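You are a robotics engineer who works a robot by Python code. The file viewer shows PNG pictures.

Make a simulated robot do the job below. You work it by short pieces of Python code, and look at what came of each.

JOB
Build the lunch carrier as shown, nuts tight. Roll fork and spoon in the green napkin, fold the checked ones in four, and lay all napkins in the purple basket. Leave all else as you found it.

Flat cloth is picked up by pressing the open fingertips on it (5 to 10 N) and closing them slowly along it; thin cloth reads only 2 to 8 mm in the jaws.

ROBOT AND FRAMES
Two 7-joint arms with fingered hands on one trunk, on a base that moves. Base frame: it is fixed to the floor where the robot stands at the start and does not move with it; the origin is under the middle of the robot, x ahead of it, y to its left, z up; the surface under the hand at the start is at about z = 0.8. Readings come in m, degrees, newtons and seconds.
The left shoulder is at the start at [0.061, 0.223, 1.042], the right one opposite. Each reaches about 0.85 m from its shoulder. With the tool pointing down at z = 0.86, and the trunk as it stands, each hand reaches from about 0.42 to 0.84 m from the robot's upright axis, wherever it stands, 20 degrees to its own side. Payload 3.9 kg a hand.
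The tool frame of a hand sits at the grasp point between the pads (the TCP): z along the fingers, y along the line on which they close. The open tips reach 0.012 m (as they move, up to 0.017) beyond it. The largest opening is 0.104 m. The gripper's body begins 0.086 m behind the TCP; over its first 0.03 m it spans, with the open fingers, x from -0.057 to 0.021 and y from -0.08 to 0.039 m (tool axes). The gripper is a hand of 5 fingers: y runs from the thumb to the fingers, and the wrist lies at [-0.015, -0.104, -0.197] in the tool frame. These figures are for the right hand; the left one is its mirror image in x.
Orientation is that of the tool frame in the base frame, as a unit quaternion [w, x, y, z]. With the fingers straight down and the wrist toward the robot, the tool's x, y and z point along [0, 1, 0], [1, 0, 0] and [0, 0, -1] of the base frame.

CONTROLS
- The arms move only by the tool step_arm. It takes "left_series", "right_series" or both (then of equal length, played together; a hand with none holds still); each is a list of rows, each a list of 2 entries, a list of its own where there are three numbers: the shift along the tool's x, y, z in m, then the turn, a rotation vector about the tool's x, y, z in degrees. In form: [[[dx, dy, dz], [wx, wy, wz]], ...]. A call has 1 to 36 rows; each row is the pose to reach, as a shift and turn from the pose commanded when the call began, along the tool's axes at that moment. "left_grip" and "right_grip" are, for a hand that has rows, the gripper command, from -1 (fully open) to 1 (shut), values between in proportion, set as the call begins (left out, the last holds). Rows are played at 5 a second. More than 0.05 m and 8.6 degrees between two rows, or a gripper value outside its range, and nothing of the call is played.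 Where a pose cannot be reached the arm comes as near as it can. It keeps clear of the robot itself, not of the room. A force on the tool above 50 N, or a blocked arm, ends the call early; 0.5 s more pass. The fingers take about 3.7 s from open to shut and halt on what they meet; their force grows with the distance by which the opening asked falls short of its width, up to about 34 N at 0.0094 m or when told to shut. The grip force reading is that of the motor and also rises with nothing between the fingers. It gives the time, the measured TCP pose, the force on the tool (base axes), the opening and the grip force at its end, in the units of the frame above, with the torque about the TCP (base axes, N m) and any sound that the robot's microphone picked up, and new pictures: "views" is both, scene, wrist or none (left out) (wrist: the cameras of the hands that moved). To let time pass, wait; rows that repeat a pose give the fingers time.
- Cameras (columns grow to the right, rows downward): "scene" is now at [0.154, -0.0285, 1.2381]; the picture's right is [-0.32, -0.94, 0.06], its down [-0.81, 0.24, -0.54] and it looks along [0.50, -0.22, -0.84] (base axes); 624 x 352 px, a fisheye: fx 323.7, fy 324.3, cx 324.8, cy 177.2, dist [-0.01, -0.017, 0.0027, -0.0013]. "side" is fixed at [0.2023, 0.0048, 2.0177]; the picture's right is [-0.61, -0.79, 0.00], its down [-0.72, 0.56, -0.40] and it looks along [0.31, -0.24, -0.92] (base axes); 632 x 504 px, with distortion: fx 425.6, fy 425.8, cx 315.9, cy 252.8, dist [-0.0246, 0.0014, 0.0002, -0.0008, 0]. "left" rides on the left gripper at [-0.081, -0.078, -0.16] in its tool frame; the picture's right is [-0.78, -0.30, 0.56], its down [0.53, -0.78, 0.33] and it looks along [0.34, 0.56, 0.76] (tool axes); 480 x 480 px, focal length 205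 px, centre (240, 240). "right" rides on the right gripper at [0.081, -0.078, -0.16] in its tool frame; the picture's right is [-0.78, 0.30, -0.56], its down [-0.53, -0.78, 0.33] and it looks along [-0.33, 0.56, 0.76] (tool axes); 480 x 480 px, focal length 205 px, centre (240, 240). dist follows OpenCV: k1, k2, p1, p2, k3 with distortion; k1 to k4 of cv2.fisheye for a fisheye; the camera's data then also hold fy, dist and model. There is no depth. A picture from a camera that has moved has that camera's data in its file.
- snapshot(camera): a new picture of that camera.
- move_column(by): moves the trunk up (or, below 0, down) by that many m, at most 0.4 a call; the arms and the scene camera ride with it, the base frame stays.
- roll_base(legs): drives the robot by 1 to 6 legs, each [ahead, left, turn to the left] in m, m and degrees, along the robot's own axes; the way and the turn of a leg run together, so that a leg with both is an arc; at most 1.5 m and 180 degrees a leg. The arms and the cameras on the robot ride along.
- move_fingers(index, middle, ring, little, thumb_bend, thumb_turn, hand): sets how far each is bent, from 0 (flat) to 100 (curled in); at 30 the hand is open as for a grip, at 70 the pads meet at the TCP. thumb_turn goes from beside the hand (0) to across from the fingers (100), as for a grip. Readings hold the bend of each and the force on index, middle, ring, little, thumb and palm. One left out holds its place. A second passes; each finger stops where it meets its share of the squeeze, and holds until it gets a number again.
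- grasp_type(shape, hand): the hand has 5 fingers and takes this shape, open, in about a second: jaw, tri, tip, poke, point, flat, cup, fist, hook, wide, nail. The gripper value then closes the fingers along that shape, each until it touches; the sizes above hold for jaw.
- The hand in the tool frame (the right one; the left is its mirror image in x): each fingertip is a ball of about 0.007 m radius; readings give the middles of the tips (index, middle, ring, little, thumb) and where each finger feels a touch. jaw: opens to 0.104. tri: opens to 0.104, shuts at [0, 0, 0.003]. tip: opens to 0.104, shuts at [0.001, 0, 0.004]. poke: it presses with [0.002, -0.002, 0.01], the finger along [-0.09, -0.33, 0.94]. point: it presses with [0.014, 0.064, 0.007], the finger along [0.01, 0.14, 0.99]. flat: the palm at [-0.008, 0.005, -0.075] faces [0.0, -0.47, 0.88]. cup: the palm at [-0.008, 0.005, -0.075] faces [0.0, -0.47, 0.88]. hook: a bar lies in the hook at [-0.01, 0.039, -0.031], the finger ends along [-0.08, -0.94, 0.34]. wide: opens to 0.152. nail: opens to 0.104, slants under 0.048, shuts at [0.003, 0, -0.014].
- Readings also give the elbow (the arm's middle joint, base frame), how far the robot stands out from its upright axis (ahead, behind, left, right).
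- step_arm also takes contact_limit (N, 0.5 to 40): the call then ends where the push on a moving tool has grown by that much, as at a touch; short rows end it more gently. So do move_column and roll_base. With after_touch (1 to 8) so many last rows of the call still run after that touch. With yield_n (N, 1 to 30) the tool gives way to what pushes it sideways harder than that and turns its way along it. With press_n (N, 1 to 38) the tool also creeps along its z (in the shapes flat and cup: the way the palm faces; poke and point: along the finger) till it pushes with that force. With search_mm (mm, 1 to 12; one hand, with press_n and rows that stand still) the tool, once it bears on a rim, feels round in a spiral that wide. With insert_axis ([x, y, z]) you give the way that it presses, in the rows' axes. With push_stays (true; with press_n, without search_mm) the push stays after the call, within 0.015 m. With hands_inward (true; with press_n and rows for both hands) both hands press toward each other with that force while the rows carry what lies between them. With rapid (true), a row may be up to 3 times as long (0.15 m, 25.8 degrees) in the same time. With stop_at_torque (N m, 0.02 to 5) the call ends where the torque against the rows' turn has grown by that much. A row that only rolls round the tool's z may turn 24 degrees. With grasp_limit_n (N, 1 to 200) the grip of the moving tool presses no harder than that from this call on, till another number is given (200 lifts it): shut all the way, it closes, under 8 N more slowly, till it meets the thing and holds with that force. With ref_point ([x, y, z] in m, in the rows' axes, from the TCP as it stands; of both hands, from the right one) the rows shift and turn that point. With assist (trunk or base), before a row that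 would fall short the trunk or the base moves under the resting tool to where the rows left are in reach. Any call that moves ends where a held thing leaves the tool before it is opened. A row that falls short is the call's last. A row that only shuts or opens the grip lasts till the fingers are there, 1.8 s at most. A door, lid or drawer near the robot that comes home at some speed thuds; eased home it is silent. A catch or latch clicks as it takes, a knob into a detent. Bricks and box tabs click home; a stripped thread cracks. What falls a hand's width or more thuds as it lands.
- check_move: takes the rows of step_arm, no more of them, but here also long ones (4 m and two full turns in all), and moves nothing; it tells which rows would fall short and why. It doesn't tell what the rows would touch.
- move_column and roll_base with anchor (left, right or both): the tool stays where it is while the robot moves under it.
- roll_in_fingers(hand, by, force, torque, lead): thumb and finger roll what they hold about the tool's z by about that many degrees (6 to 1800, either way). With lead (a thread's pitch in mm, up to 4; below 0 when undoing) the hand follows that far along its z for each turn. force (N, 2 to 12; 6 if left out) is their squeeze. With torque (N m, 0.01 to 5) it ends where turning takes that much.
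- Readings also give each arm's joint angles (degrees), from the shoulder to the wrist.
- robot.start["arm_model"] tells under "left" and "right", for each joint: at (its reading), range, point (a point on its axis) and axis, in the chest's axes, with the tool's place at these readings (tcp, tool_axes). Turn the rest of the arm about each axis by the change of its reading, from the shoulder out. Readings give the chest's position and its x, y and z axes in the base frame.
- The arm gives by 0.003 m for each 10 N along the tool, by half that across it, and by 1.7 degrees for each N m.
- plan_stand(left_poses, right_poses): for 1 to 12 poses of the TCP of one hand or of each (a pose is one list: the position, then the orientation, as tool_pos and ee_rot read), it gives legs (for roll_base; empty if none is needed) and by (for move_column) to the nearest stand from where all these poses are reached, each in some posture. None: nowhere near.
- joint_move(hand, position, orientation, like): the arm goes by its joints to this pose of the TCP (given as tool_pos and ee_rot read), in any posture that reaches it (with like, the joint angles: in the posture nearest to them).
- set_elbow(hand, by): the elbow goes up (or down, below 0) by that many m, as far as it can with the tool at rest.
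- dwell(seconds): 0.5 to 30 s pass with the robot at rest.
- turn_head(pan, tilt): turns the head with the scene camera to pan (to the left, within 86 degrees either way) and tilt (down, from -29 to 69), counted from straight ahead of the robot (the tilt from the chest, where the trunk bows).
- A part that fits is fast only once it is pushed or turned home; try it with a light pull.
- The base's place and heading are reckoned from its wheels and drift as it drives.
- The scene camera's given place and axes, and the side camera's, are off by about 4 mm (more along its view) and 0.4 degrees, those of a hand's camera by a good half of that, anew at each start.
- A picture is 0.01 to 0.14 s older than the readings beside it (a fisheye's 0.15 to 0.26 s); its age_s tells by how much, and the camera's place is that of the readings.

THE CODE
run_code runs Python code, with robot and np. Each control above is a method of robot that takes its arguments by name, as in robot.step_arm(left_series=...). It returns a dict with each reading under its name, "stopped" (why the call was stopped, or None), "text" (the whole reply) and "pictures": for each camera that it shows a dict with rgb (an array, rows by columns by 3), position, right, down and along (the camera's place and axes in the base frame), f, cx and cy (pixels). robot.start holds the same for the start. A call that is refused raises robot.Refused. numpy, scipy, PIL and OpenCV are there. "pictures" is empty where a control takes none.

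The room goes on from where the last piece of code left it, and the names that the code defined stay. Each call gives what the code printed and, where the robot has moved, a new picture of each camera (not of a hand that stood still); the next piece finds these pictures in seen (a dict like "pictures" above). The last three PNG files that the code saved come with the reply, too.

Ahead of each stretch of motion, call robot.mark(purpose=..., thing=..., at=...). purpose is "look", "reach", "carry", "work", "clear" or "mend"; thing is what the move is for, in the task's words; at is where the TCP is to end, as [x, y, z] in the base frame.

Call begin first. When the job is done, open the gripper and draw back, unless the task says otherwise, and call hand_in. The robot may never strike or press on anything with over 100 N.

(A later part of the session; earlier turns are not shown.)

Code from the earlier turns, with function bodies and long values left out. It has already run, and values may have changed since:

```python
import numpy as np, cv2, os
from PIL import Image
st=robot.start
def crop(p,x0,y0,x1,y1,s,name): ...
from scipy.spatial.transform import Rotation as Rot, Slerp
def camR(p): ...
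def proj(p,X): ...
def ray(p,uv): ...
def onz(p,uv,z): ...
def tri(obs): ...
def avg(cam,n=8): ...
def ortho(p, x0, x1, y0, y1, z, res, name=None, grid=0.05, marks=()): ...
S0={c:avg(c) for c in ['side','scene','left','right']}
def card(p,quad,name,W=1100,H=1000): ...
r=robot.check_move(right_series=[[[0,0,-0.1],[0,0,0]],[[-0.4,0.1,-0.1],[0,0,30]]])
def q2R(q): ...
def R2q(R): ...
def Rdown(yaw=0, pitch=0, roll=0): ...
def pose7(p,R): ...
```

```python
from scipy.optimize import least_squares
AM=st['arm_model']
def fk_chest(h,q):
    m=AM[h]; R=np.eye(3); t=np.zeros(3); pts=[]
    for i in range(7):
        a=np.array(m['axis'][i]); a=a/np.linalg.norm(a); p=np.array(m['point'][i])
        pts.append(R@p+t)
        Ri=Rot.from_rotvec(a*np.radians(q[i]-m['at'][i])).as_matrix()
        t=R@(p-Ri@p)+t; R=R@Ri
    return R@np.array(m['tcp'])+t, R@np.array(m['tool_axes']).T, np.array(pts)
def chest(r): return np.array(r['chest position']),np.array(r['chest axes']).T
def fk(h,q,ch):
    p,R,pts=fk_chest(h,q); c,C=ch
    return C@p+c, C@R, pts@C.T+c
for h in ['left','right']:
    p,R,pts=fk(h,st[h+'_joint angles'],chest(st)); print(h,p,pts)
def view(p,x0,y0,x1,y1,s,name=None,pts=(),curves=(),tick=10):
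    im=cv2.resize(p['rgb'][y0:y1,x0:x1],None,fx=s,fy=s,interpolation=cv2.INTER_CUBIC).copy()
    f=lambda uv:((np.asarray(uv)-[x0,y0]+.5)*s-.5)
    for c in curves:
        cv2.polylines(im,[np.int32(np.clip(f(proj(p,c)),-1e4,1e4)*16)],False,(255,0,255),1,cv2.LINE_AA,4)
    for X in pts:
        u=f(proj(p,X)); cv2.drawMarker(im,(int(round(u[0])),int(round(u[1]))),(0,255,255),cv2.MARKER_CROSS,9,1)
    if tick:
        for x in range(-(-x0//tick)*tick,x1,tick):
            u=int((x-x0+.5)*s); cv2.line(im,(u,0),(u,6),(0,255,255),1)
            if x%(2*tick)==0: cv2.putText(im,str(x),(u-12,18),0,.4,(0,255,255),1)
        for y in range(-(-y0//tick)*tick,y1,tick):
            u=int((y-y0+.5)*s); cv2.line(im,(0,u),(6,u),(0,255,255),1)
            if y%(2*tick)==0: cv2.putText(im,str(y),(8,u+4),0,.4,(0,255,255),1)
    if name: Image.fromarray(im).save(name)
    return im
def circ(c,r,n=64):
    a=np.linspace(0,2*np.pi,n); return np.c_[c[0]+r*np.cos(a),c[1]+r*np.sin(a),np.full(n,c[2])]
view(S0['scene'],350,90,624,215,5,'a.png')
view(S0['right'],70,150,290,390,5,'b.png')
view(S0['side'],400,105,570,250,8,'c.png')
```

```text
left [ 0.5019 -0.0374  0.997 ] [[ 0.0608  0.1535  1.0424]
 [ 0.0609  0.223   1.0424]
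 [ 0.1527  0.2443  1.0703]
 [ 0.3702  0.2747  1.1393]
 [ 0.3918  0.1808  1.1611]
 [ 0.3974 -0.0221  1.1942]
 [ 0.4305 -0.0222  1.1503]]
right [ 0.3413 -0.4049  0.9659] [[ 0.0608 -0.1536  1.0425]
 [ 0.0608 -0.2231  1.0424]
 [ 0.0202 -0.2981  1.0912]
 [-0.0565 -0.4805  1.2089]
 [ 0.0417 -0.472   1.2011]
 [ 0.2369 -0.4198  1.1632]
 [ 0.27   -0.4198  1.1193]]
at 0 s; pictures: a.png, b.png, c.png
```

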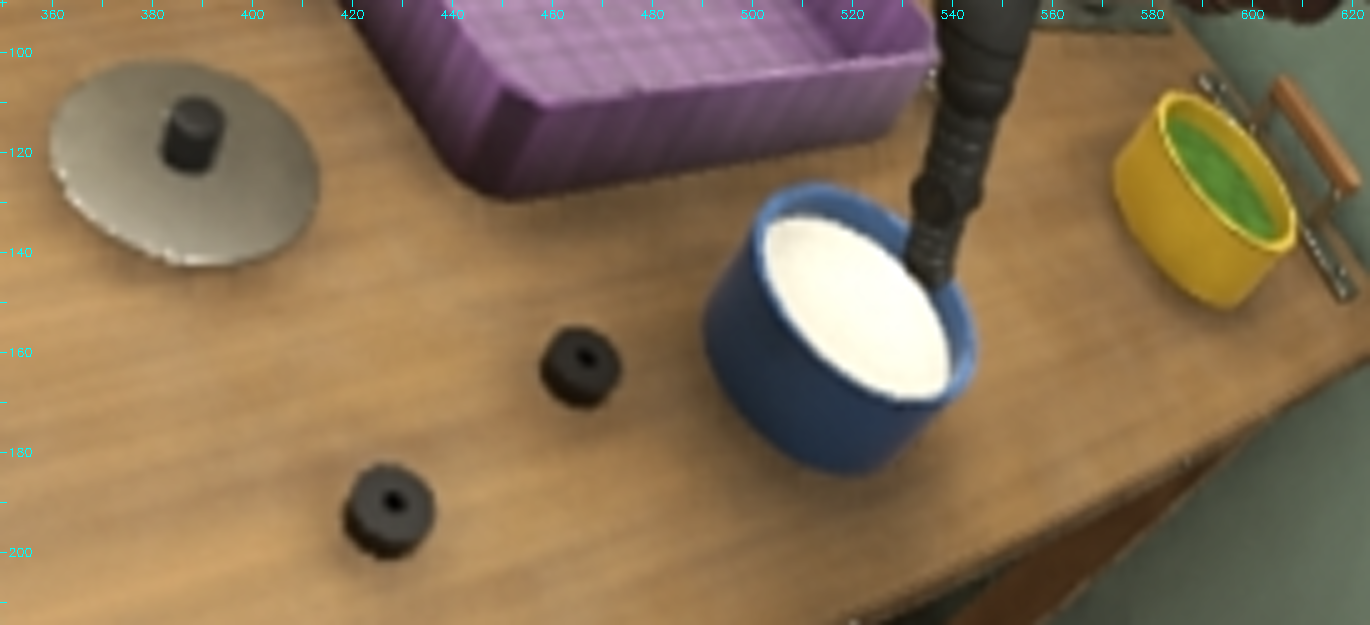

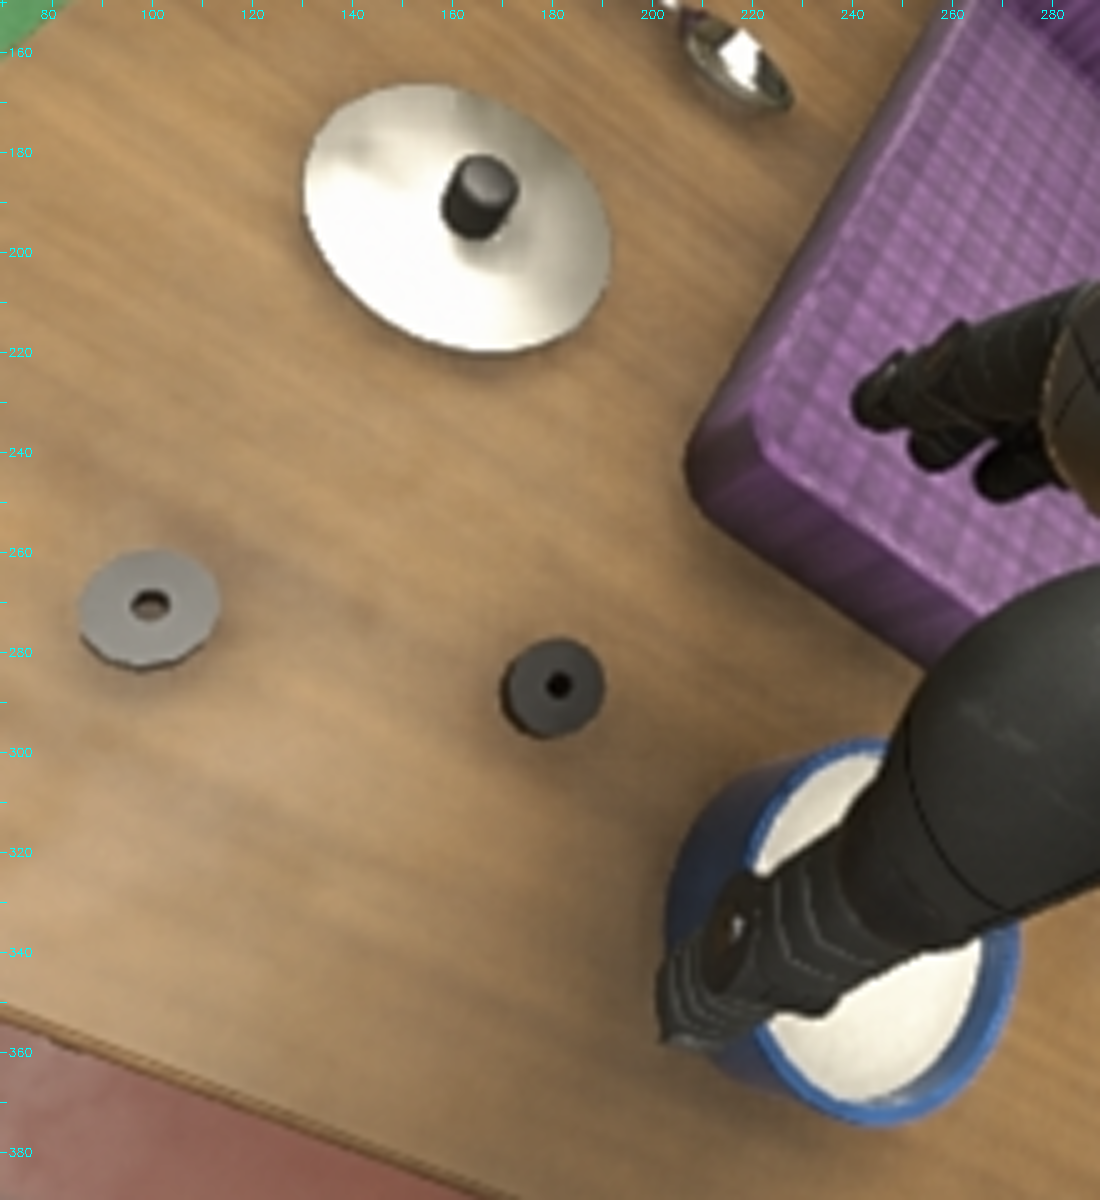

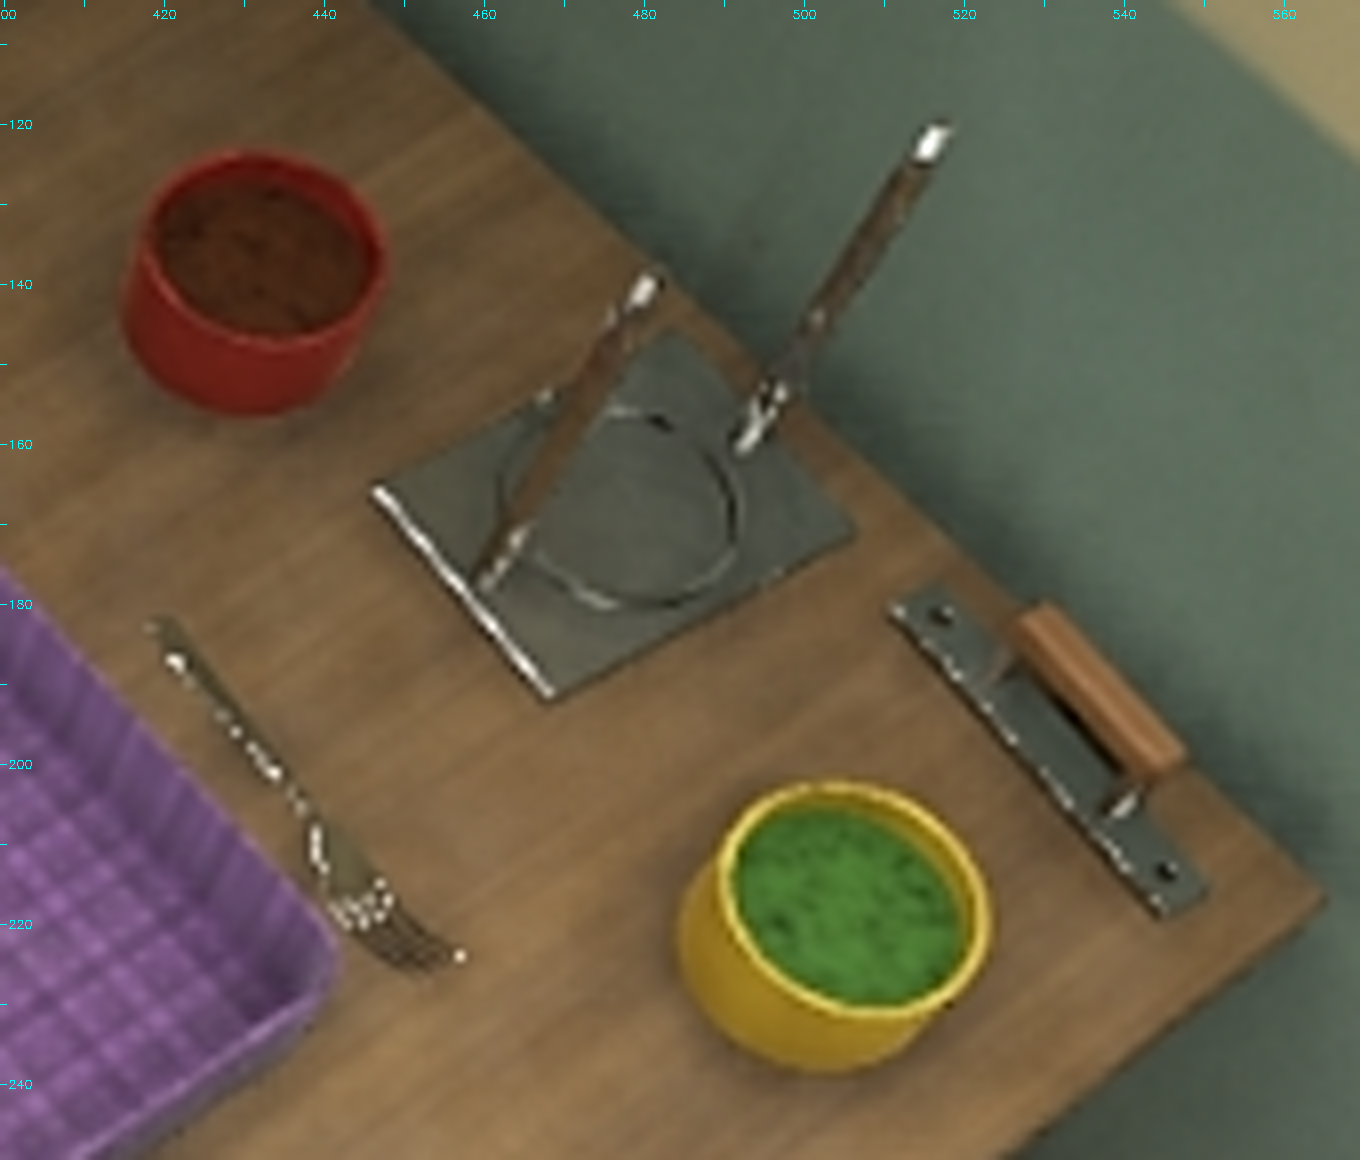

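```python
def px(pts,x0,y0,s): return (np.array(pts,float)+.5)/s-.5+[x0,y0]
def fitcirc(p,uv,z):
    X=onz(p,uv,z)[:,:2]; A=np.c_[2*X,np.ones(len(X))]; c=np.linalg.lstsq(A,(X**2).sum(1),rcond=None)[0]
    r=np.sqrt(c[2]+c[0]**2+c[1]**2); return np.round([c[0],c[1],r,np.std(np.linalg.norm(X-c[:2],axis=1))],4)
sc,ri,si=S0['scene'],S0['right'],S0['side']
bt_sc=px([(752,225),(770,195),(812,182),(870,198),(960,292),(975,340),(962,385),(915,404),(850,385),(795,335),(762,275)],350,90,5)
bb_sc=px([(704,325),(712,370),(745,420),(790,460),(840,474),(875,464)],350,90,5)
bt_r=px([(870,737),(820,752),(775,805),(748,870),(756,1035),(800,1100),(870,1126),(940,1100),(995,1035),(1019,950)],70,150,5)
bb_r=px([(725,780),(690,825),(668,890),(668,950),(720,1062)],70,150,5)
for z in [.85,.855,.86,.865]: print(z,fitcirc(sc,bt_sc,z),fitcirc(ri,bt_r,z))
for z in [.8,.805]: print(z,fitcirc(sc,bb_sc,z),fitcirc(ri,bb_r,z))
yt=px([(717,870),(745,812),(825,780),(910,800),(975,860),(992,925),(965,990),(880,1018),(790,990),(735,935)],400,105,8)
yb=px([(678,940),(700,1000),(755,1050),(830,1072),(890,1058)],400,105,8)
rt=px([(142,235),(175,172),(250,150),(335,175),(385,235),(378,295),(330,340),(270,348),(195,320),(155,275)],400,105,8)
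rb=px([(122,315),(145,370),(195,405),(250,416),(305,400)],400,105,8)
for z in [.85,.855,.86,.865]: print(z,fitcirc(si,yt,z),fitcirc(si,rt,z))
print(fitcirc(si,yb,.803),fitcirc(si,rb,.803))
print('rod feet',onz(si,px([(478,582),(740,448)],400,105,8),.806))
for z in [.98,.99,1.0,1.01,1.02]: print('tops',onz(si,px([(652,277),(940,130)],400,105,8),z))
print('plate',onz(si,px([(372,487),(675,325),(858,533),(553,700)],400,105,8),.805))
print('bar',onz(si,px([(888,607),(945,578),(1212,890),(1163,920),(940,614),(1166,871)],400,105,8),.805))
for z in [.84,.85,.86]:print('grip',onz(si,px([(1035,615),(1168,765)],400,105,8),z))
print('nuts',tri([(sc,px((393,501),350,90,5)),(ri,px((150,604),70,150,5))]),tri([(sc,px((586,357),350,90,5)),(ri,px((559,684),70,150,5))]))
print('nut r',fitcirc(ri,px([(80,608),(150,549),(220,602),(145,665)],70,150,5),.814),fitcirc(ri,px([(131,605),(150,590),(170,604),(150,620)],70,150,5),.814))
print('lid',fitcirc(ri,px([(303,185),(330,115),(420,84),(530,115),(600,200),(610,255),(570,330),(485,353),(380,320),(320,250)],70,150,5),.806))
print('knob',tri([(sc,px((197,118),350,90,5)),(ri,px((487,183),70,150,5))]))
```

```text
0.85 [ 0.3399 -0.5095  0.0525  0.0006] [ 0.329  -0.513   0.0519  0.001 ]
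0.855 [ 0.3375 -0.5033  0.0518  0.0006] [ 0.3278 -0.5096  0.051   0.001 ]
0.86 [ 0.3351 -0.4971  0.0511  0.0006] [ 0.3266 -0.5062  0.05    0.001 ]
0.865 [ 0.3327 -0.4909  0.0504  0.0006] [ 0.3255 -0.5028  0.0491  0.0009]
0.8 [ 0.338  -0.5068  0.048   0.0006] [ 0.3322 -0.5154  0.0532  0.0002]
0.805 [ 0.3359 -0.5014  0.0474  0.0006] [ 0.3311 -0.5125  0.0524  0.0002]
0.85 [ 0.3315 -0.8496  0.053   0.0005] [ 0.699  -0.8866  0.0521  0.0007]
0.855 [ 0.3309 -0.846   0.0527  0.0005] [ 0.6968 -0.8828  0.0519  0.0007]
0.86 [ 0.3304 -0.8423  0.0525  0.0005] [ 0.6947 -0.879   0.0517  0.0007]
0.865 [ 0.3298 -0.8387  0.0523  0.0005] [ 0.6926 -0.8752  0.0515  0.0007]
[ 0.3309 -0.8505  0.053   0.0002] [ 0.6977 -0.8824  0.0489  0.0003]
rod feet [[ 0.5366 -0.8685  0.806 ]
 [ 0.5152 -1.0077  0.806 ]]
tops [[ 0.5441 -0.8939  0.98  ]
 [ 0.5242 -1.0355  0.98  ]]
tops [[ 0.5408 -0.8853  0.99  ]
 [ 0.5211 -1.0255  0.99  ]]
tops [[ 0.5375 -0.8766  1.    ]
 [ 0.518  -1.0154  1.    ]]
tops [[ 0.5342 -0.868   1.01  ]
 [ 0.5149 -1.0054  1.01  ]]
tops [[ 0.5309 -0.8593  1.02  ]
 [ 0.5118 -0.9954  1.02  ]]
plate [[ 0.5986 -0.8677  0.805 ]
 [ 0.5776 -1.0343  0.805 ]
 [ 0.4546 -1.0163  0.805 ]
 [ 0.4769 -0.8522  0.805 ]]
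bar [[ 0.4217 -0.9983  0.805 ]
 [ 0.4165 -1.0287  0.805 ]
 [ 0.2487 -1.0012  0.805 ]
 [ 0.2521 -0.9744  0.805 ]
 [ 0.4058 -1.0132  0.805 ]
 [ 0.2661 -0.993   0.805 ]]
grip [[ 0.3755 -1.0147  0.84  ]
 [ 0.2954 -1.0029  0.84  ]]
grip [[ 0.3741 -1.0061  0.85  ]
 [ 0.2946 -0.9943  0.85  ]]
grip [[ 0.3726 -0.9974  0.86  ]
 [ 0.2938 -0.9858  0.86  ]]
nuts (array([ 0.3306, -0.2944,  0.8116]), [array([1.8, 2.4]), array([ 1.3, -3.7])]) (array([ 0.3613, -0.3991,  0.8107]), [array([1.6, 2.1]), array([ 0.7, -3.2])])
nut r [ 0.3252 -0.2968  0.0148  0.0001] [ 0.3252 -0.2964  0.004   0.0001]
lid [ 0.4863 -0.2983  0.0522  0.0007]
knob (array([ 0.4972, -0.2973,  0.8187]), [array([0.6, 1.9]), array([ 1.1, -1.9])])
at 0 s; pictures: none, as the robot has not moved
```

```python
def _rv(a,t):
    K=np.array([[0,-a[2],a[1]],[a[2],0,-a[0]],[-a[1],a[0],0]]); return np.eye(3)+np.sin(t)*K+(1-np.cos(t))*K@K
MD={h:dict(ax=[np.array(a)/np.linalg.norm(a) for a in AM[h]['axis']],pt=np.array(AM[h]['point']),at=np.array(AM[h]['at']),rg=np.array(AM[h]['range']),tcp=np.array(AM[h]['tcp']),T=np.array(AM[h]['tool_axes']).T) for h in AM}
def fkj(h,q):
    m=MD[h]; R=np.eye(3); t=np.zeros(3); pts=[]; axs=[]
    for i in range(7):
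        a=m['ax'][i]; p=m['pt'][i]; pts.append(R@p+t); axs.append(R@a)
        Ri=_rv(a,np.radians(q[i]-m['at'][i])); t=R@(p-Ri@p)+t; R=R@Ri
    P_=R@m['tcp']+t; pts=np.array(pts); axs=np.array(axs)
    J=np.vstack([np.cross(axs,P_-pts).T,axs.T])
    return P_,R@m['T'],pts,J
def ik(h,p,R,ch,q0,it=60,null=0.0):
    c,C=ch; p=C.T@(np.asarray(p)-c); R=C.T@R; q=np.array(q0,float); rg=MD[h]['rg']; mid=rg.mean(1); hw=(rg[:,1]-rg[:,0])/2
    for k in range(it):
        P_,R_,pts,J=fkj(h,q); e=np.r_[p-P_,Rot.from_matrix(R@R_.T).as_rotvec()]
        if np.linalg.norm(e[:3])<3e-4 and np.linalg.norm(e[3:])<2e-3 and (null==0 or k>25): break
        W=np.diag([1,1,1,.3,.3,.3]); Jw=W@J; Ji=Jw.T@np.linalg.inv(Jw@Jw.T+2e-4*np.eye(6))
        dq=Ji@(W@e)
        if null and k<it-10: dq+=(np.eye(7)-Ji@Jw)@(-null*((q-mid)/hw)**3)
        n=np.abs(dq).max(); dq*=min(1,.3/max(n,1e-9))
        q=np.clip(q+np.degrees(dq),rg[:,0],rg[:,1])
    ok=np.linalg.norm(e[:3])<2e-3 and np.linalg.norm(e[3:])<2e-2
    return ok,q,pts@C.T+c,np.min(np.minimum(q-rg[:,0],rg[:,1]-q))
def chest_at(x,y,hd,up,pitch=10.3):
    Rz=Rot.from_euler('z',hd,degrees=True).as_matrix()
    return np.array([x,y,0])+Rz@np.array([0.0223,0,1.0489+up]), Rz@Rot.from_euler('y',pitch,degrees=True).as_matrix()
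qR=np.array(st['right_joint angles']); qL=np.array(st['left_joint angles'])
tg={'blue':([.331,-.509,.83],0),'yellow':([.331,-.848,.83],-30),'red':([.697,-.882,.83],-55),'put1':([.526,-.895,.84],-25),'puthi':([.526,-.895,1.09],-25),
'lid':([.49,-.298,.82],20),'handle':([.336,-1.003,.85],-98),'nut1':([.327,-.296,.81],40),'nut2':([.358,-.402,.81],30),'rodR':([.5,-.96,1.02],-30),'fork':([.54,-.743,.81],-98)}
for b in [(0.03,-.43,0,.15),(0.0,-.45,-15,.15),(0.03,-.48,-20,.15),(0.03,-.43,0,.05)]:
    print(b); ch=chest_at(*b)
    for k,(p,yw) in tg.items():
        ok,q,pts,mg=ik('right',p,Rdown(yw),ch,qR,it=90,null=.5)
        print('  ',k,ok,np.round(q),'elb',np.round(pts[3],2),'mg',round(mg))
```

```text
(0.03, -0.43, 0, 0.15)
   blue True [ -4.   8. -40. 141. -26. -93.  31.] elb [ 0.02 -0.69  0.87] mg 3
   yellow True [ 26. 100. -67. 137.   7. -55. 113.] elb [ 0.09 -0.98  1.23] mg 7
   red False [-66. 147.  29.  56.  86. -42.  96.] elb [ 0.37 -0.82  1.24] mg 0
   put1 True [ 29.  72. -33. 103.  39. -58.  59.] elb [ 0.14 -0.96  1.09] mg 41
   puthi True [ -3. 110.  16. 107.  80. -62.  55.] elb [ 0.14 -0.96  1.3 ] mg 37
   lid False [-66. 147.  60. 114.  35. -70. 114.] elb [ 0.37 -0.81  1.25] mg 0
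   handle True [ 28.  96. -52. 114.  49. -80. 133.] elb [ 0.1  -0.98  1.22] mg 30
   nut1 False [-66. 147.  57. 138.  21. -86. 119.] elb [ 0.37 -0.82  1.25] mg 0
   nut2 False [-66. 147.  50. 136.  18. -77. 118.] elb [ 0.37 -0.82  1.25] mg 0
   rodR True [ 18.  98. -10. 106.  68. -61.  53.] elb [ 0.1  -0.98  1.24] mg 38
   fork False [-66. 147.  39.  88.  85. -78. 158.] elb [ 0.37 -0.82  1.25] mg 0
(0.0, -0.45, -15, 0.15)
   blue False [-66. 147.  55. 138.  28. -89. 131.] elb [ 0.23 -0.91  1.25] mg 0
   yellow True [ 24.  64. -39. 128.  21. -75.  71.] elb [-0.02 -0.97  1.05] mg 16
   red False [-66. 147.  47.  46.  80. -49.  91.] elb [ 0.23 -0.91  1.25] mg 0
   put1 False [-66. 143.  37.  86.  53. -32.  91.] elb [ 0.21 -0.93  1.24] mg 0
   puthi True [-39. 136.  46.  91.  88. -53.  56.] elb [ 0.14 -0.94  1.34] mg 11
   lid False [-66. 147.  65. 114.  34. -73. 112.] elb [ 0.23 -0.91  1.25] mg 0
   handle True [-56. 130.  26. 103.  66. -70. 142.] elb [ 0.14 -0.97  1.26] mg 10
   nut1 False [-66. 147.  62. 137.  22. -85. 113.] elb [ 0.23 -0.91  1.25] mg 0
   nut2 False [-66. 147.  58. 130.  22. -71. 108.] elb [ 0.23 -0.91  1.25] mg 0
   rodR True [-41. 131.  36.  92.  81. -44.  61.] elb [ 0.12 -0.96  1.32] mg 16
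   fork False [-66. 147.  53.  76.  82. -84. 153.] elb [ 0.23 -0.91  1.25] mg 0
(0.03, -0.48, -20, 0.15)
   blue False [ -66.  147.   57.  144.   29. -102.  139.] elb [ 0.22 -0.96  1.25] mg 0
   yellow True [ 28.  57. -45. 132.  17. -81.  70.] elb [-0.01 -0.98  1.02] mg 12
   red False [-66. 147.  51.  56.  71. -54. 100.] elb [ 0.22 -0.96  1.25] mg 0
   put1 False [-66. 147.  40.  92.  48. -37.  97.] elb [ 0.21 -0.96  1.25] mg 0
   puthi True [-40. 141.  50.  96.  86. -54.  62.] elb [ 0.15 -0.96  1.35] mg 6
   lid False [-66. 147.  66. 123.  33. -86. 122.] elb [ 0.22 -0.96  1.25] mg 0
   handle True [-59. 135.  31. 108.  65. -73. 147.] elb [ 0.15 -1.    1.26] mg 7
   nut1 False [ -66.  147.   59.  144.   21. -115.  131.] elb [ 0.22 -0.96  1.25] mg 0
   nut2 False [-66. 147.  60. 138.  21. -84. 114.] elb [ 0.22 -0.96  1.25] mg 0
   rodR True [-43. 135.  41.  98.  77. -46.  68.] elb [ 0.13 -0.99  1.33] mg 12
   fork False [-66. 147.  56.  83.  81. -87. 160.] elb [ 0.22 -0.96  1.25] mg 0
(0.03, -0.43, 0, 0.05)
   blue False [-66. 147.  62. 144.  45. -97. 134.] elb [ 0.37 -0.81  1.15] mg 0
   yellow False [ 51. 114. -71. 144.  32. -54.  95.] elb [ 0.02 -0.96  1.18] mg 0
   red True [-63. 143.  39.  62.  81. -54.  89.] elb [ 0.35 -0.84  1.16] mg 3
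   put1 True [ 40.  79. -32. 109.  51. -67.  55.] elb [ 0.14 -0.97  1.04] mg 35
   puthi True [ -1. 115.  26.  99.  91. -72.  46.] elb [ 0.14 -0.94  1.23] mg 32
   lid False [-66. 147.  71. 114.  49. -72. 103.] elb [ 0.37 -0.81  1.15] mg 0
   handle True [ 28. 109. -41. 120.  63. -82. 127.] elb [ 0.08 -0.96  1.19] mg 24
   nut1 False [-66. 147.  70. 139.  39. -82. 111.] elb [ 0.37 -0.81  1.15] mg 0
   nut2 False [-66. 147.  64. 140.  37. -77. 108.] elb [ 0.37 -0.81  1.15] mg 0
   rodR True [ 15. 106.   4. 101.  81. -68.  46.] elb [ 0.1  -0.97  1.19] mg 41
   fork False [-59. 147.  42.  95.  89. -87. 154.] elb [ 0.36 -0.82  1.18] mg 0
at 0 s; pictures: none, as the robot has not moved
```

```python
def _ang(a,u,v):
    u=u-(u@a)*a; v=v-(v@a)*a; return np.arctan2(a@np.cross(u,v),u@v)
def dec3(a1,a2,a3,R):
    # R = rv(a1,t1) rv(a2,t2) rv(a3,t3)
    v=R@a3; c=a1@v
    A=a1@(a3-(a3@a2)*a2); B=a1@np.cross(a2,a3); D=c-(a3@a2)*(a1@a2); n=np.hypot(A,B)
    if abs(D)>n: return []
    out=[]
    for s in (1,-1):
        t2=np.arctan2(B,A)+s*np.arccos(D/n); R2=_rv(a2,t2); t1=_ang(a1,R2@a3,v); R3=(_rv(a1,t1)@R2).T@R
        t3=_ang(a3,a2,R3@a2); out.append(np.degrees([t1,t2,t3]))
    return out
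def ikall(h,p,R,ch,n=72):
    m=MD[h]; c,C=ch; p=C.T@(np.asarray(p,float)-c); R=C.T@R
    S=m['pt'][1]; E=m['pt'][3]; W0=m['pt'][5]; a=m['ax']; Rt=R@m['T'].T; W=p+Rt@(W0-m['tcp']); d=np.linalg.norm(W-S)
    t=np.radians(np.linspace(m['rg'][3,0]+8,m['rg'][3,1],137)-m['at'][3]); 
    if 'dd' not in m: m['dd']=np.array([np.linalg.norm(E+_rv(a[3],x)@(W0-E)-S) for x in t])
    if d>m['dd'].max() or d<m['dd'].min(): return []
    t4=np.interp(-d,-m['dd'],t); R4=_rv(a[3],t4); w=E+R4@(W0-E)-S; u=(W-S)/d; w/=np.linalg.norm(w)
    ax=np.cross(w,u); R0=_rv(ax/np.linalg.norm(ax),np.arccos(np.clip(w@u,-1,1))); out=[]; rg=m['rg']; wr=lambda x:(x+180)%360-180
    for ps in np.linspace(0,2*np.pi,n,endpoint=False):
        Rs=_rv(u,ps)@R0
        for s in dec3(a[0],a[1],a[2],Rs):
            s=wr(s+m['at'][:3])
            if (s<rg[:3,0]).any() or (s>rg[:3,1]).any(): continue
            for w3 in dec3(a[4],a[5],a[6],(Rs@R4).T@Rt):
                q=np.r_[s,np.degrees(t4)+m['at'][3],wr(w3+m['at'][4:])]; mg=np.min(np.minimum(q-rg[:,0],rg[:,1]-q))
                if mg>0: out.append((mg,q,C@(S+Rs@(E-S))+c))
    return out
def ikrep(h,p,R,ch,lab=''):
    s=[x for x in ikall(h,p,R,ch) if (x[1][5]<0)]
    if not s: print('  ',lab,'NONE'); return
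    b=max(s,key=lambda x:x[0]); E=np.array([x[2] for x in s])
    print('  ',lab,len(s),'mg',round(b[0]),np.round(b[1]),'elb',np.round(b[2],2),'range y',np.round([E[:,1].min(),E[:,1].max()],2),'z',np.round([E[:,2].min(),E[:,2].max()],2))
for b in [(0.03,-.43,0,.15),(0.0,-.45,-15,.15),(0.05,-.40,-10,.15),(0.0,-.42,0,.05)]:
    print(b); ch=chest_at(*b)
    for k,(p,yw) in tg.items(): ikrep('right',p,Rdown(yw),ch,k)
```

```text
(0.03, -0.43, 0, 0.15)
   blue 36 mg 3 [  84.   25. -123.  141.   19. -100.  125.] elb [ 0.38 -0.78  1.1 ] range y [-0.82 -0.53] z [0.87 1.23]
   yellow 56 mg 7 [ 101.  103. -134.  137.   13.  -58.   95.] elb [ 0.03 -0.97  1.18] range y [-0.98 -0.54] z [0.87 1.32]
   red 57 mg 51 [ 83.  41. -90.  54.  48. -64.  83.] elb [ 0.34 -0.85  1.12] range y [-0.85 -0.61] z [0.99 1.2 ]
   put1 66 mg 41 [ 74.  79. -88. 103.  41. -49.  72.] elb [ 0.17 -0.97  1.16] range y [-0.97 -0.57] z [0.89 1.32]
   puthi 56 mg 37 [ -5. 108.  19. 107.  78. -64.  55.] elb [ 0.14 -0.96  1.29] range y [-0.97 -0.56] z [1.05 1.48]
   lid 32 mg 26 [ 72.   3. -91.  92.  26. -77.  74.] elb [ 0.38 -0.65  1.03] range y [-0.65 -0.52] z [0.9  1.26]
   handle 70 mg 30 [  93.   95. -112.  114.   46.  -85.  129.] elb [ 0.08 -0.98  1.19] range y [-0.98 -0.6 ] z [0.88 1.34]
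   nut1 34 mg 29 [ 59.   6. -96. 115.  14. -84.  67.] elb [ 0.34 -0.67  0.97] range y [-0.67 -0.52] z [0.87 1.24]
   nut2 37 mg 17 [  88.   15. -122.  127.   20.  -75.  102.] elb [ 0.4  -0.72  1.12] range y [-0.77 -0.52] z [0.86 1.26]
   rodR 71 mg 38 [ 12. 105. -10. 106.  72. -53.  56.] elb [ 0.11 -0.97  1.28] range y [-0.98 -0.62] z [0.97 1.44]
   fork 21 mg 18 [  93.   37. -114.   87.   68.  -95.  154.] elb [ 0.36 -0.83  1.15] range y [-0.84 -0.54] z [0.91 1.23]
(0.0, -0.45, -15, 0.15)
   blue 38 mg 17 [  95.    8. -122.  127.   30.  -84.  120.] elb [ 0.31 -0.79  1.15] range y [-0.83 -0.54] z [0.87 1.3 ]
   yellow 37 mg 16 [  95.   69. -122.  128.   23.  -64.  100.] elb [ 0.05 -1.    1.17] range y [-1.   -0.59] z [0.86 1.3 ]
   red NONE
   put1 42 mg 58 [ 78.  49. -85.  86.  43. -55.  62.] elb [ 0.15 -0.96  1.11] range y [-0.96 -0.63] z [0.92 1.26]
   puthi 48 mg 45 [ 120.   51. -102.   91.   74.  -70.   53.] elb [ 0.14 -0.97  1.26] range y [-0.97 -0.64] z [1.04 1.41]
   lid 15 mg 5 [ 70. -18. -90.  68.  29. -66.  59.] elb [ 0.29 -0.63  1.04] range y [-0.63 -0.6 ] z [0.97 1.13]
   handle 46 mg 28 [ 101.   63. -119.  103.   54.  -86.  132.] elb [ 0.09 -1.    1.19] range y [-1.   -0.63] z [0.89 1.31]
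   nut1 26 mg 15 [ 54.  -8. -91.  99.  18. -77.  49.] elb [ 0.23 -0.67  0.96] range y [-0.68 -0.55] z [0.89 1.16]
   nut2 34 mg 31 [ 58.   8. -89. 110.  19. -77.  55.] elb [ 0.23 -0.76  0.97] range y [-0.77 -0.55] z [0.87 1.26]
   rodR 54 mg 48 [110.  59. -99.  92.  66. -65.  54.] elb [ 0.11 -0.99  1.22] range y [-0.99 -0.65] z [0.99 1.38]
   fork 33 mg 25 [  93.    6. -118.   58.   74.  -90.  140.] elb [ 0.31 -0.78  1.14] range y [-0.79 -0.62] z [0.97 1.2 ]
(0.05, -0.4, -10, 0.15)
   blue 36 mg 3 [  84.   24. -123.  141.   16.  -95.  117.] elb [ 0.34 -0.8   1.1 ] range y [-0.82 -0.48] z [0.87 1.23]
   yellow 50 mg 12 [-45.  83.  19. 132.  19. -56.  84.] elb [-0.   -0.95  1.16] range y [-0.95 -0.54] z [0.86 1.32]
   red 57 mg 39 [  89.   27. -105.   41.   60.  -55.   78.] elb [ 0.34 -0.81  1.13] range y [-0.81 -0.63] z [1.02 1.17]
   put1 61 mg 48 [ 77.  68. -88.  96.  45. -49.  63.] elb [ 0.15 -0.94  1.14] range y [-0.94 -0.57] z [0.9  1.31]
   puthi 55 mg 43 [ 125.   70. -104.  100.   73.  -71.   47.] elb [ 0.14 -0.95  1.24] range y [-0.95 -0.57] z [1.03 1.45]
   lid 30 mg 21 [ 69.  -2. -92.  93.  25. -76.  69.] elb [ 0.35 -0.65  1.02] range y [-0.65 -0.51] z [0.9  1.24]
   handle 67 mg 29 [ 68.  84. -82. 108.  45. -86. 122.] elb [ 0.06 -0.96  1.17] range y [-0.96 -0.6 ] z [0.89 1.34]
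   nut1 34 mg 27 [ 49.   4. -92. 117.  11. -84.  53.] elb [ 0.27 -0.67  0.94] range y [-0.67 -0.48] z [0.87 1.22]
   nut2 38 mg 17 [  88.   12. -122.  127.   19.  -71.   96.] elb [ 0.37 -0.73  1.11] range y [-0.77 -0.48] z [0.86 1.27]
   rodR 69 mg 46 [108.  78. -95.  98.  67. -65.  45.] elb [ 0.1  -0.96  1.2 ] range y [-0.96 -0.62] z [0.98 1.42]
   fork 23 mg 23 [  94.   27. -115.   81.   68.  -92.  149.] elb [ 0.34 -0.81  1.15] range y [-0.82 -0.55] z [0.92 1.23]
(0.0, -0.42, 0, 0.05)
   blue NONE
   yellow 78 mg 3 [ 54. 109. -69. 141.  38. -56.  89.] elb [ 0.01 -0.96  1.16] range y [-0.96 -0.53] z [0.77 1.33]
   red 56 mg 46 [ 96.  39. -95.  48.  57. -68.  74.] elb [ 0.33 -0.83  1.07] range y [-0.83 -0.62] z [0.95 1.14]
   put1 67 mg 43 [100.  79. -99. 101.  56. -58.  59.] elb [ 0.14 -0.96  1.09] range y [-0.96 -0.57] z [0.83 1.28]
   puthi 56 mg 36 [-24. 111.  54.  91.  83. -79.  43.] elb [ 0.15 -0.94  1.2 ] range y [-0.95 -0.58] z [1.04 1.39]
   lid 33 mg 28 [ 88.   5. -90.  96.  42. -79.  74.] elb [ 0.38 -0.65  1.02] range y [-0.65 -0.51] z [0.84 1.26]
   handle 59 mg 30 [  6. 113. -25. 114.  68. -75. 128.] elb [ 0.09 -0.95  1.21] range y [-0.97 -0.6 ] z [0.82 1.32]
   nut1 35 mg 22 [ 106.    0. -111.  122.   44.  -69.   97.] elb [ 0.39 -0.62  1.12] range y [-0.66 -0.5 ] z [0.79 1.28]
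   nut2 38 mg 11 [ 117.   13. -124.  133.   39.  -63.  109.] elb [ 0.37 -0.7   1.17] range y [-0.76 -0.51] z [0.77 1.3 ]
   rodR 61 mg 42 [ -6. 105.  25.  94.  80. -69.  44.] elb [ 0.1  -0.96  1.18] range y [-0.96 -0.62] z [0.96 1.37]
   fork 17 mg 20 [ 112.   36. -124.   87.   81.  -95.  147.] elb [ 0.33 -0.82  1.14] range y [-0.84 -0.53] z [0.85 1.19]
at 0 s; pictures: none, as the robot has not moved
```

```python
last=dict(st); LOG=[]
def upd(r):
    global last
    if 'time' in r and r.get('time') is not None:
        last={**last,**r}; LOG.append({k:v for k,v in r.items() if k!='pictures'})
    return r
def cur(h): return np.array(last[h+'_tool_pos'],float), q2R(last[h+'_ee_rot'])
CMD={}
def cmd(h): return CMD.get(h) or cur(h)
def ypr(R):
    R0=np.array([[0,1,0],[1,0,0],[0,0,-1.]]).T
    a=Rot.from_matrix(R@R0.T).as_euler('ZXY',degrees=True); return np.round([a[0],-a[2],a[1]],1)
def rep(r,hs=('right',)):
    print('t',r.get('time'),'stopped:',r.get('stopped'))
    known=set(st.keys())
    for k,v in r.items():
        if k not in known and k not in('pictures',): print('   *',k,':',v)
    for h in hs:
        if h+'_tool_pos' in r:
            print(' ',h,r[h+'_tool_pos'],'ypr',ypr(q2R(r[h+'_ee_rot'])),'F',r[h+'_ft_force'],'M',r[h+'_moment'],'w',r[h+'_grip_width'],'gf',r[h+'_grasp_force'])
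            print('     ff',r[h+'_finger forces'],'q',r[h+'_joint angles'],'elb',r[h+'_elbow'])
def timeline(p0,R0,wps,v,w):
    Ps=[np.array(p0,float)]; Rs=[R0]; T=[0]
    for wp in wps:
        p=Ps[-1] if wp[0] is None else np.array(wp[0],float); R=Rs[-1] if wp[1] is None else wp[1]; vv=wp[2] if len(wp)>2 else v
        d=max(np.linalg.norm(p-Ps[-1])/vv,np.degrees(Rot.from_matrix(Rs[-1].T@R).magnitude())/w,1e-3)
        Ps.append(p); Rs.append(R); T.append(T[-1]+d)
    return np.array(Ps),Rs,np.array(T)
def sample(Ps,Rs,T,N,bl):
    tot=T[-1]+bl; sl=Slerp(T,Rot.from_matrix(Rs)); out=[]
    for i in range(1,N+1):
        ts=np.clip(i*tot/N-np.linspace(0,bl,9),0,T[-1])
        out.append((np.array([np.interp(ts,T,Ps[:,k]).mean() for k in range(3)]),sl(ts).mean().as_matrix()))
    return out
def torows(p0,R0,poses): return [[[float(x) for x in R0.T@(p-p0)],[float(x) for x in np.degrees(Rot.from_matrix(R0.T@R).as_rotvec())]] for p,R in poses]
def plan(v=0.035,w=7,bl=1.5,hold=0,minrows=1,**hw):
    tl={h:timeline(*cmd(h),wps,v,w) for h,wps in hw.items() if wps}
    N=max(minrows,max(int(np.ceil(t[2][-1]+bl-1e-2)) for t in tl.values()))
    poses={h:sample(*t,N,bl) for h,t in tl.items()}
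    for h in poses: poses[h]+= [poses[h][-1]]*hold
    return poses
def check(poses):
    r=robot.check_move(**{h+'_series':torows(*cmd(h),ps) for h,ps in poses.items()})
    t=[l for l in r['text'].split('\n') if 'fingertips' not in l]; return ' | '.join(t)
def play(poses,gl=None,gr=None,force=False,quiet=False,**kw):
    n=len(next(iter(poses.values()))); r=None
    k=int(np.ceil(n/36)); cuts=np.linspace(0,n,k+1).round().astype(int)
    for a,b in zip(cuts[:-1],cuts[1:]):
        part={h:ps[a:b] for h,ps in poses.items()}
        if not force:
            c=check(part)
            if 'short' in c: print('CHECK:',c); raise RuntimeError('would fall short')
        args={h+'_series':torows(*cmd(h),ps) for h,ps in part.items()}
        if gl is not None: args['left_grip']=float(gl)
        if gr is not None: args['right_grip']=float(gr)
        r=upd(robot.step_arm(**args,**kw))
        for h,ps in part.items():
            e=np.linalg.norm(cur(h)[0]-ps[-1][0])
            if r['stopped'] or 'press_n' in kw or 'yield_n' in kw or 'assist' in kw or 'ref_point' in kw or e>0.012: CMD.pop(h,None)
            else: CMD[h]=ps[-1]
        if r['stopped']: break
    if not quiet or r['stopped']: rep(r,list(poses))
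    return r
def go(right=None,left=None,v=0.035,w=7,bl=1.5,hold=0,minrows=1,**kw):
    return play(plan(v=v,w=w,bl=bl,hold=hold,minrows=minrows,right=right,left=left),**kw)
def mark(purpose,thing,at): robot.mark(purpose=purpose,thing=thing,at=[float(x) for x in at])
def gval(w,full=0.104): return float(np.clip(1-2*w/full,-1,1))
blue=np.array([0.331,-0.511]); Rb=Rdown(-35)
pb=np.r_[blue,0.835]+0.007*Rb[:,0]
mark('reach','blue tin',pb)
rep(upd(robot.grasp_type(shape='wide',hand='right')))
print(last['right_fingertips'])
r=go(right=[(pb+[0,0,0.065],Rb)],gr=gval(0.138,0.152),v=0.03)
print(r['text'])
```

```text
t 0.9 stopped: None
  right [0.3423, -0.4065, 0.964] ypr [-0.  -0.1  0.1] F [-0.1, 0.0, 0.0] M [0.0, -0.02, 0.0] w 0.1505 gf 0.0
     ff [0.0, 0.1, 0.1, 0.0, 0.0, 0.0] q [50.0, 130.1, -33.8, 132.7, 107.9, -44.1, 21.5] elb [-0.056, -0.481, 1.209]
[[0.0061, 0.0829, -0.0143], [-0.0107, 0.0823, -0.0119], [-0.0279, 0.0818, -0.0165], [-0.0454, 0.0746, -0.0339], [-0.0011, -0.0832, -0.0145]]
t 3.4 stopped: None
   * right joints allow a turn about the tool's z of : [150.0, -140.0]
  right [0.3341, -0.5048, 0.9018] ypr [-34.9  -0.1   0.1] F [-0.1, 0.1, -0.6] M [-0.04, -0.05, -0.01] w 0.1396 gf 0.0
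     ff [0.0, 0.0, 0.0, 0.0, 0.1, 0.0] q [42.7, 131.1, -45.9, 130.9, 76.1, -42.8, 66.7] elb [-0.037, -0.479, 1.222]
time: 3.4
left_tool_pos: [0.5025, -0.0391, 0.9956]
left_ee_rot: [-0.001, 0.707, 0.707, 0.0]
left_ft_force: [-0.2, 0.1, 0.2]
left_moment: [0.0, -0.01, 0.0]
left_grip_width: 0.1037
left_grasp_force: 0.1
left_shape: jaw
left_bend: [30.0, 30.0, 30.0, 30.0, 30.0, 97.0]
left_finger forces: [0.1, 0.0, 0.1, 0.0, 0.0, 0.0]
left_fingertips: [[-0.0052, 0.0584, 0.0031], [0.0104, 0.0586, 0.0035], [0.0271, 0.0605, 0.0001], [0.0429, 0.0574, -0.0199], [0.0002, -0.0589, 0.0017]]
left_joint angles: [117.1, 12.5, -81.5, 98.2, 71.0, -96.4, 83.2]
left_elbow: [0.37, 0.275, 1.139]
right_tool_pos: [0.3341, -0.5048, 0.9018]
right_ee_rot: [-0.001, 0.887, 0.463, 0.0]
right_ft_force: [-0.1, 0.1, -0.6]
right_moment: [-0.04, -0.05, -0.01]
right_grip_width: 0.1396
right_grasp_force: 0.0
right_shape: wide
right_bend: [20.0, 20.0, 18.0, 9.0, 0.0, 100.0]
right_finger forces: [0.0, 0.0, 0.0, 0.0, 0.1, 0.0]
right_fingertips: [[0.0068, 0.0766, -0.0074], [-0.0117, 0.0753, -0.0079], [-0.0278, 0.0767, -0.0104], [-0.0441, 0.0718, -0.0318], [-0.0004, -0.0768, -0.0087]]
right_joint angles: [42.7, 131.1, -45.9, 130.9, 76.1, -42.8, 66.7]
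right_elbow: [-0.037, -0.479, 1.222]
right joints allow a turn about the tool's z of: [150.0, -140.0]
trunk travel left (down, up): [-0.168, 0.224]
robot x, y, heading: [0.0, -0.0018, -0.0]
stands out: [0.58, 0.43, 0.33, 0.59]
chest position: [0.0224, -0.002, 1.0489]
chest axes: [[0.984, 0.0004, -0.1784], [0.0, 1.0, 0.0019], [0.1784, -0.0019, 0.984]]
head pan, tilt: [-19.1, 47.4]
at 3 s; pictures: scene, right, side
```

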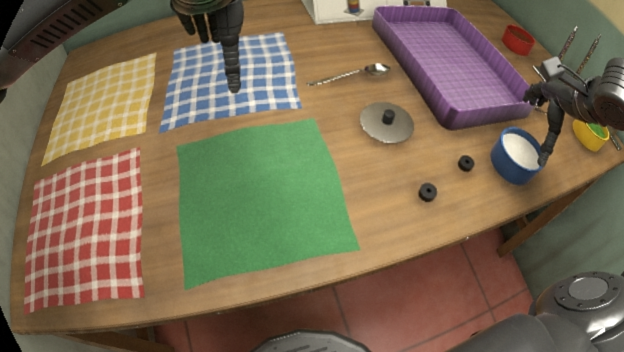

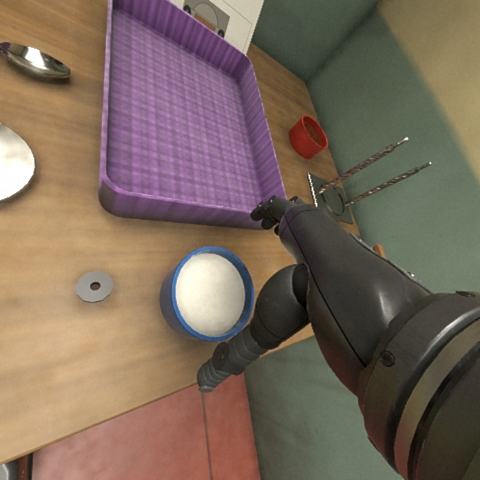

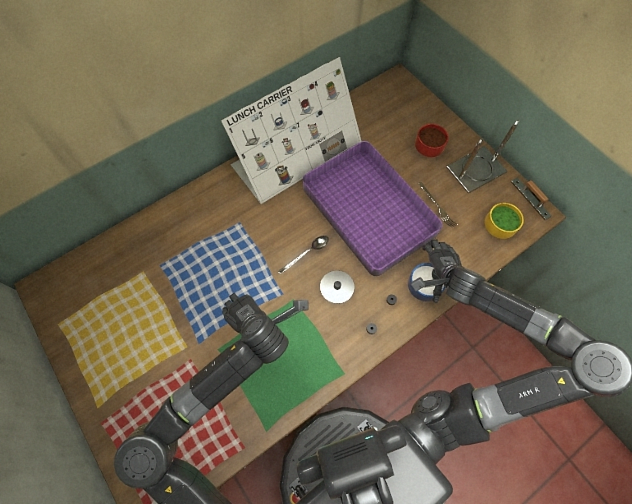

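```python
H1=avg('right',6); S1=avg('side',6); C1=avg('scene',6)
from scipy.ndimage import map_coordinates
def edgefit(p,c,r,span=4,amask=None,sign=None,chan=None,n=90,iters=2):
    # refine the outline of a horizontal circle in picture p; returns pixel points
    im=p['rgb'].astype(float); a=np.linspace(0,2*np.pi,n,endpoint=False)
    if amask is not None: a=a[amask(np.degrees(a))]
    f=lambda a:proj(p,np.c_[c[0]+r*np.cos(a),c[1]+r*np.sin(a),np.full(len(a),c[2])])
    u=f(a); t=f(a+.01)-f(a-.01); nn=np.c_[t[:,1],-t[:,0]]; nn/=np.linalg.norm(nn,axis=1,keepdims=True)
    nn*=np.sign(((u-proj(p,np.array(c)))*nn).sum(1))[:,None]
    s=np.arange(-span,span+.01,.1); Q=u[:,None]+nn[:,None]*s[None,:,None]
    V=np.stack([map_coordinates(im[...,k],[Q[...,1],Q[...,0]],order=3,mode='nearest') for k in range(3)],-1)
    G=np.gradient(V,axis=1)
    g=np.linalg.norm(G,axis=-1) if chan is None else G@np.array(chan,float)
    return Q[np.arange(len(a)),g.argmax(1)]
def rfit(p,uv,z):
    X=onz(p,uv,z)[:,:2]; c0=fitcirc(p,uv,z)[:3]
    s=least_squares(lambda c:np.linalg.norm(X-c[:2],axis=1)-c[2],c0,loss='cauchy',f_scale=4e-4)
    return np.r_[s.x,np.median(np.abs(s.fun))]
uv=edgefit(H1,[.329,-.511,.853],.052,chan=[1,0,-1],amask=lambda a:(a<30)|(a>200))
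for z in(.85,.853,.856): print(z,rfit(H1,uv,z))
view(H1,140,225,280,365,7,'a.png',curves=[circ([.329,-.511,.853],.052),circ([.329,-.511,.803],.052)])
view(H1,280,100,445,260,7,'b.png')
```

```text
0.85 [ 0.3294 -0.5121  0.0524  0.0001]
0.853 [ 0.3292 -0.5104  0.0516  0.0001]
0.856 [ 0.329  -0.5088  0.0509  0.0001]
at 3 s; pictures: a.png, b.png
```

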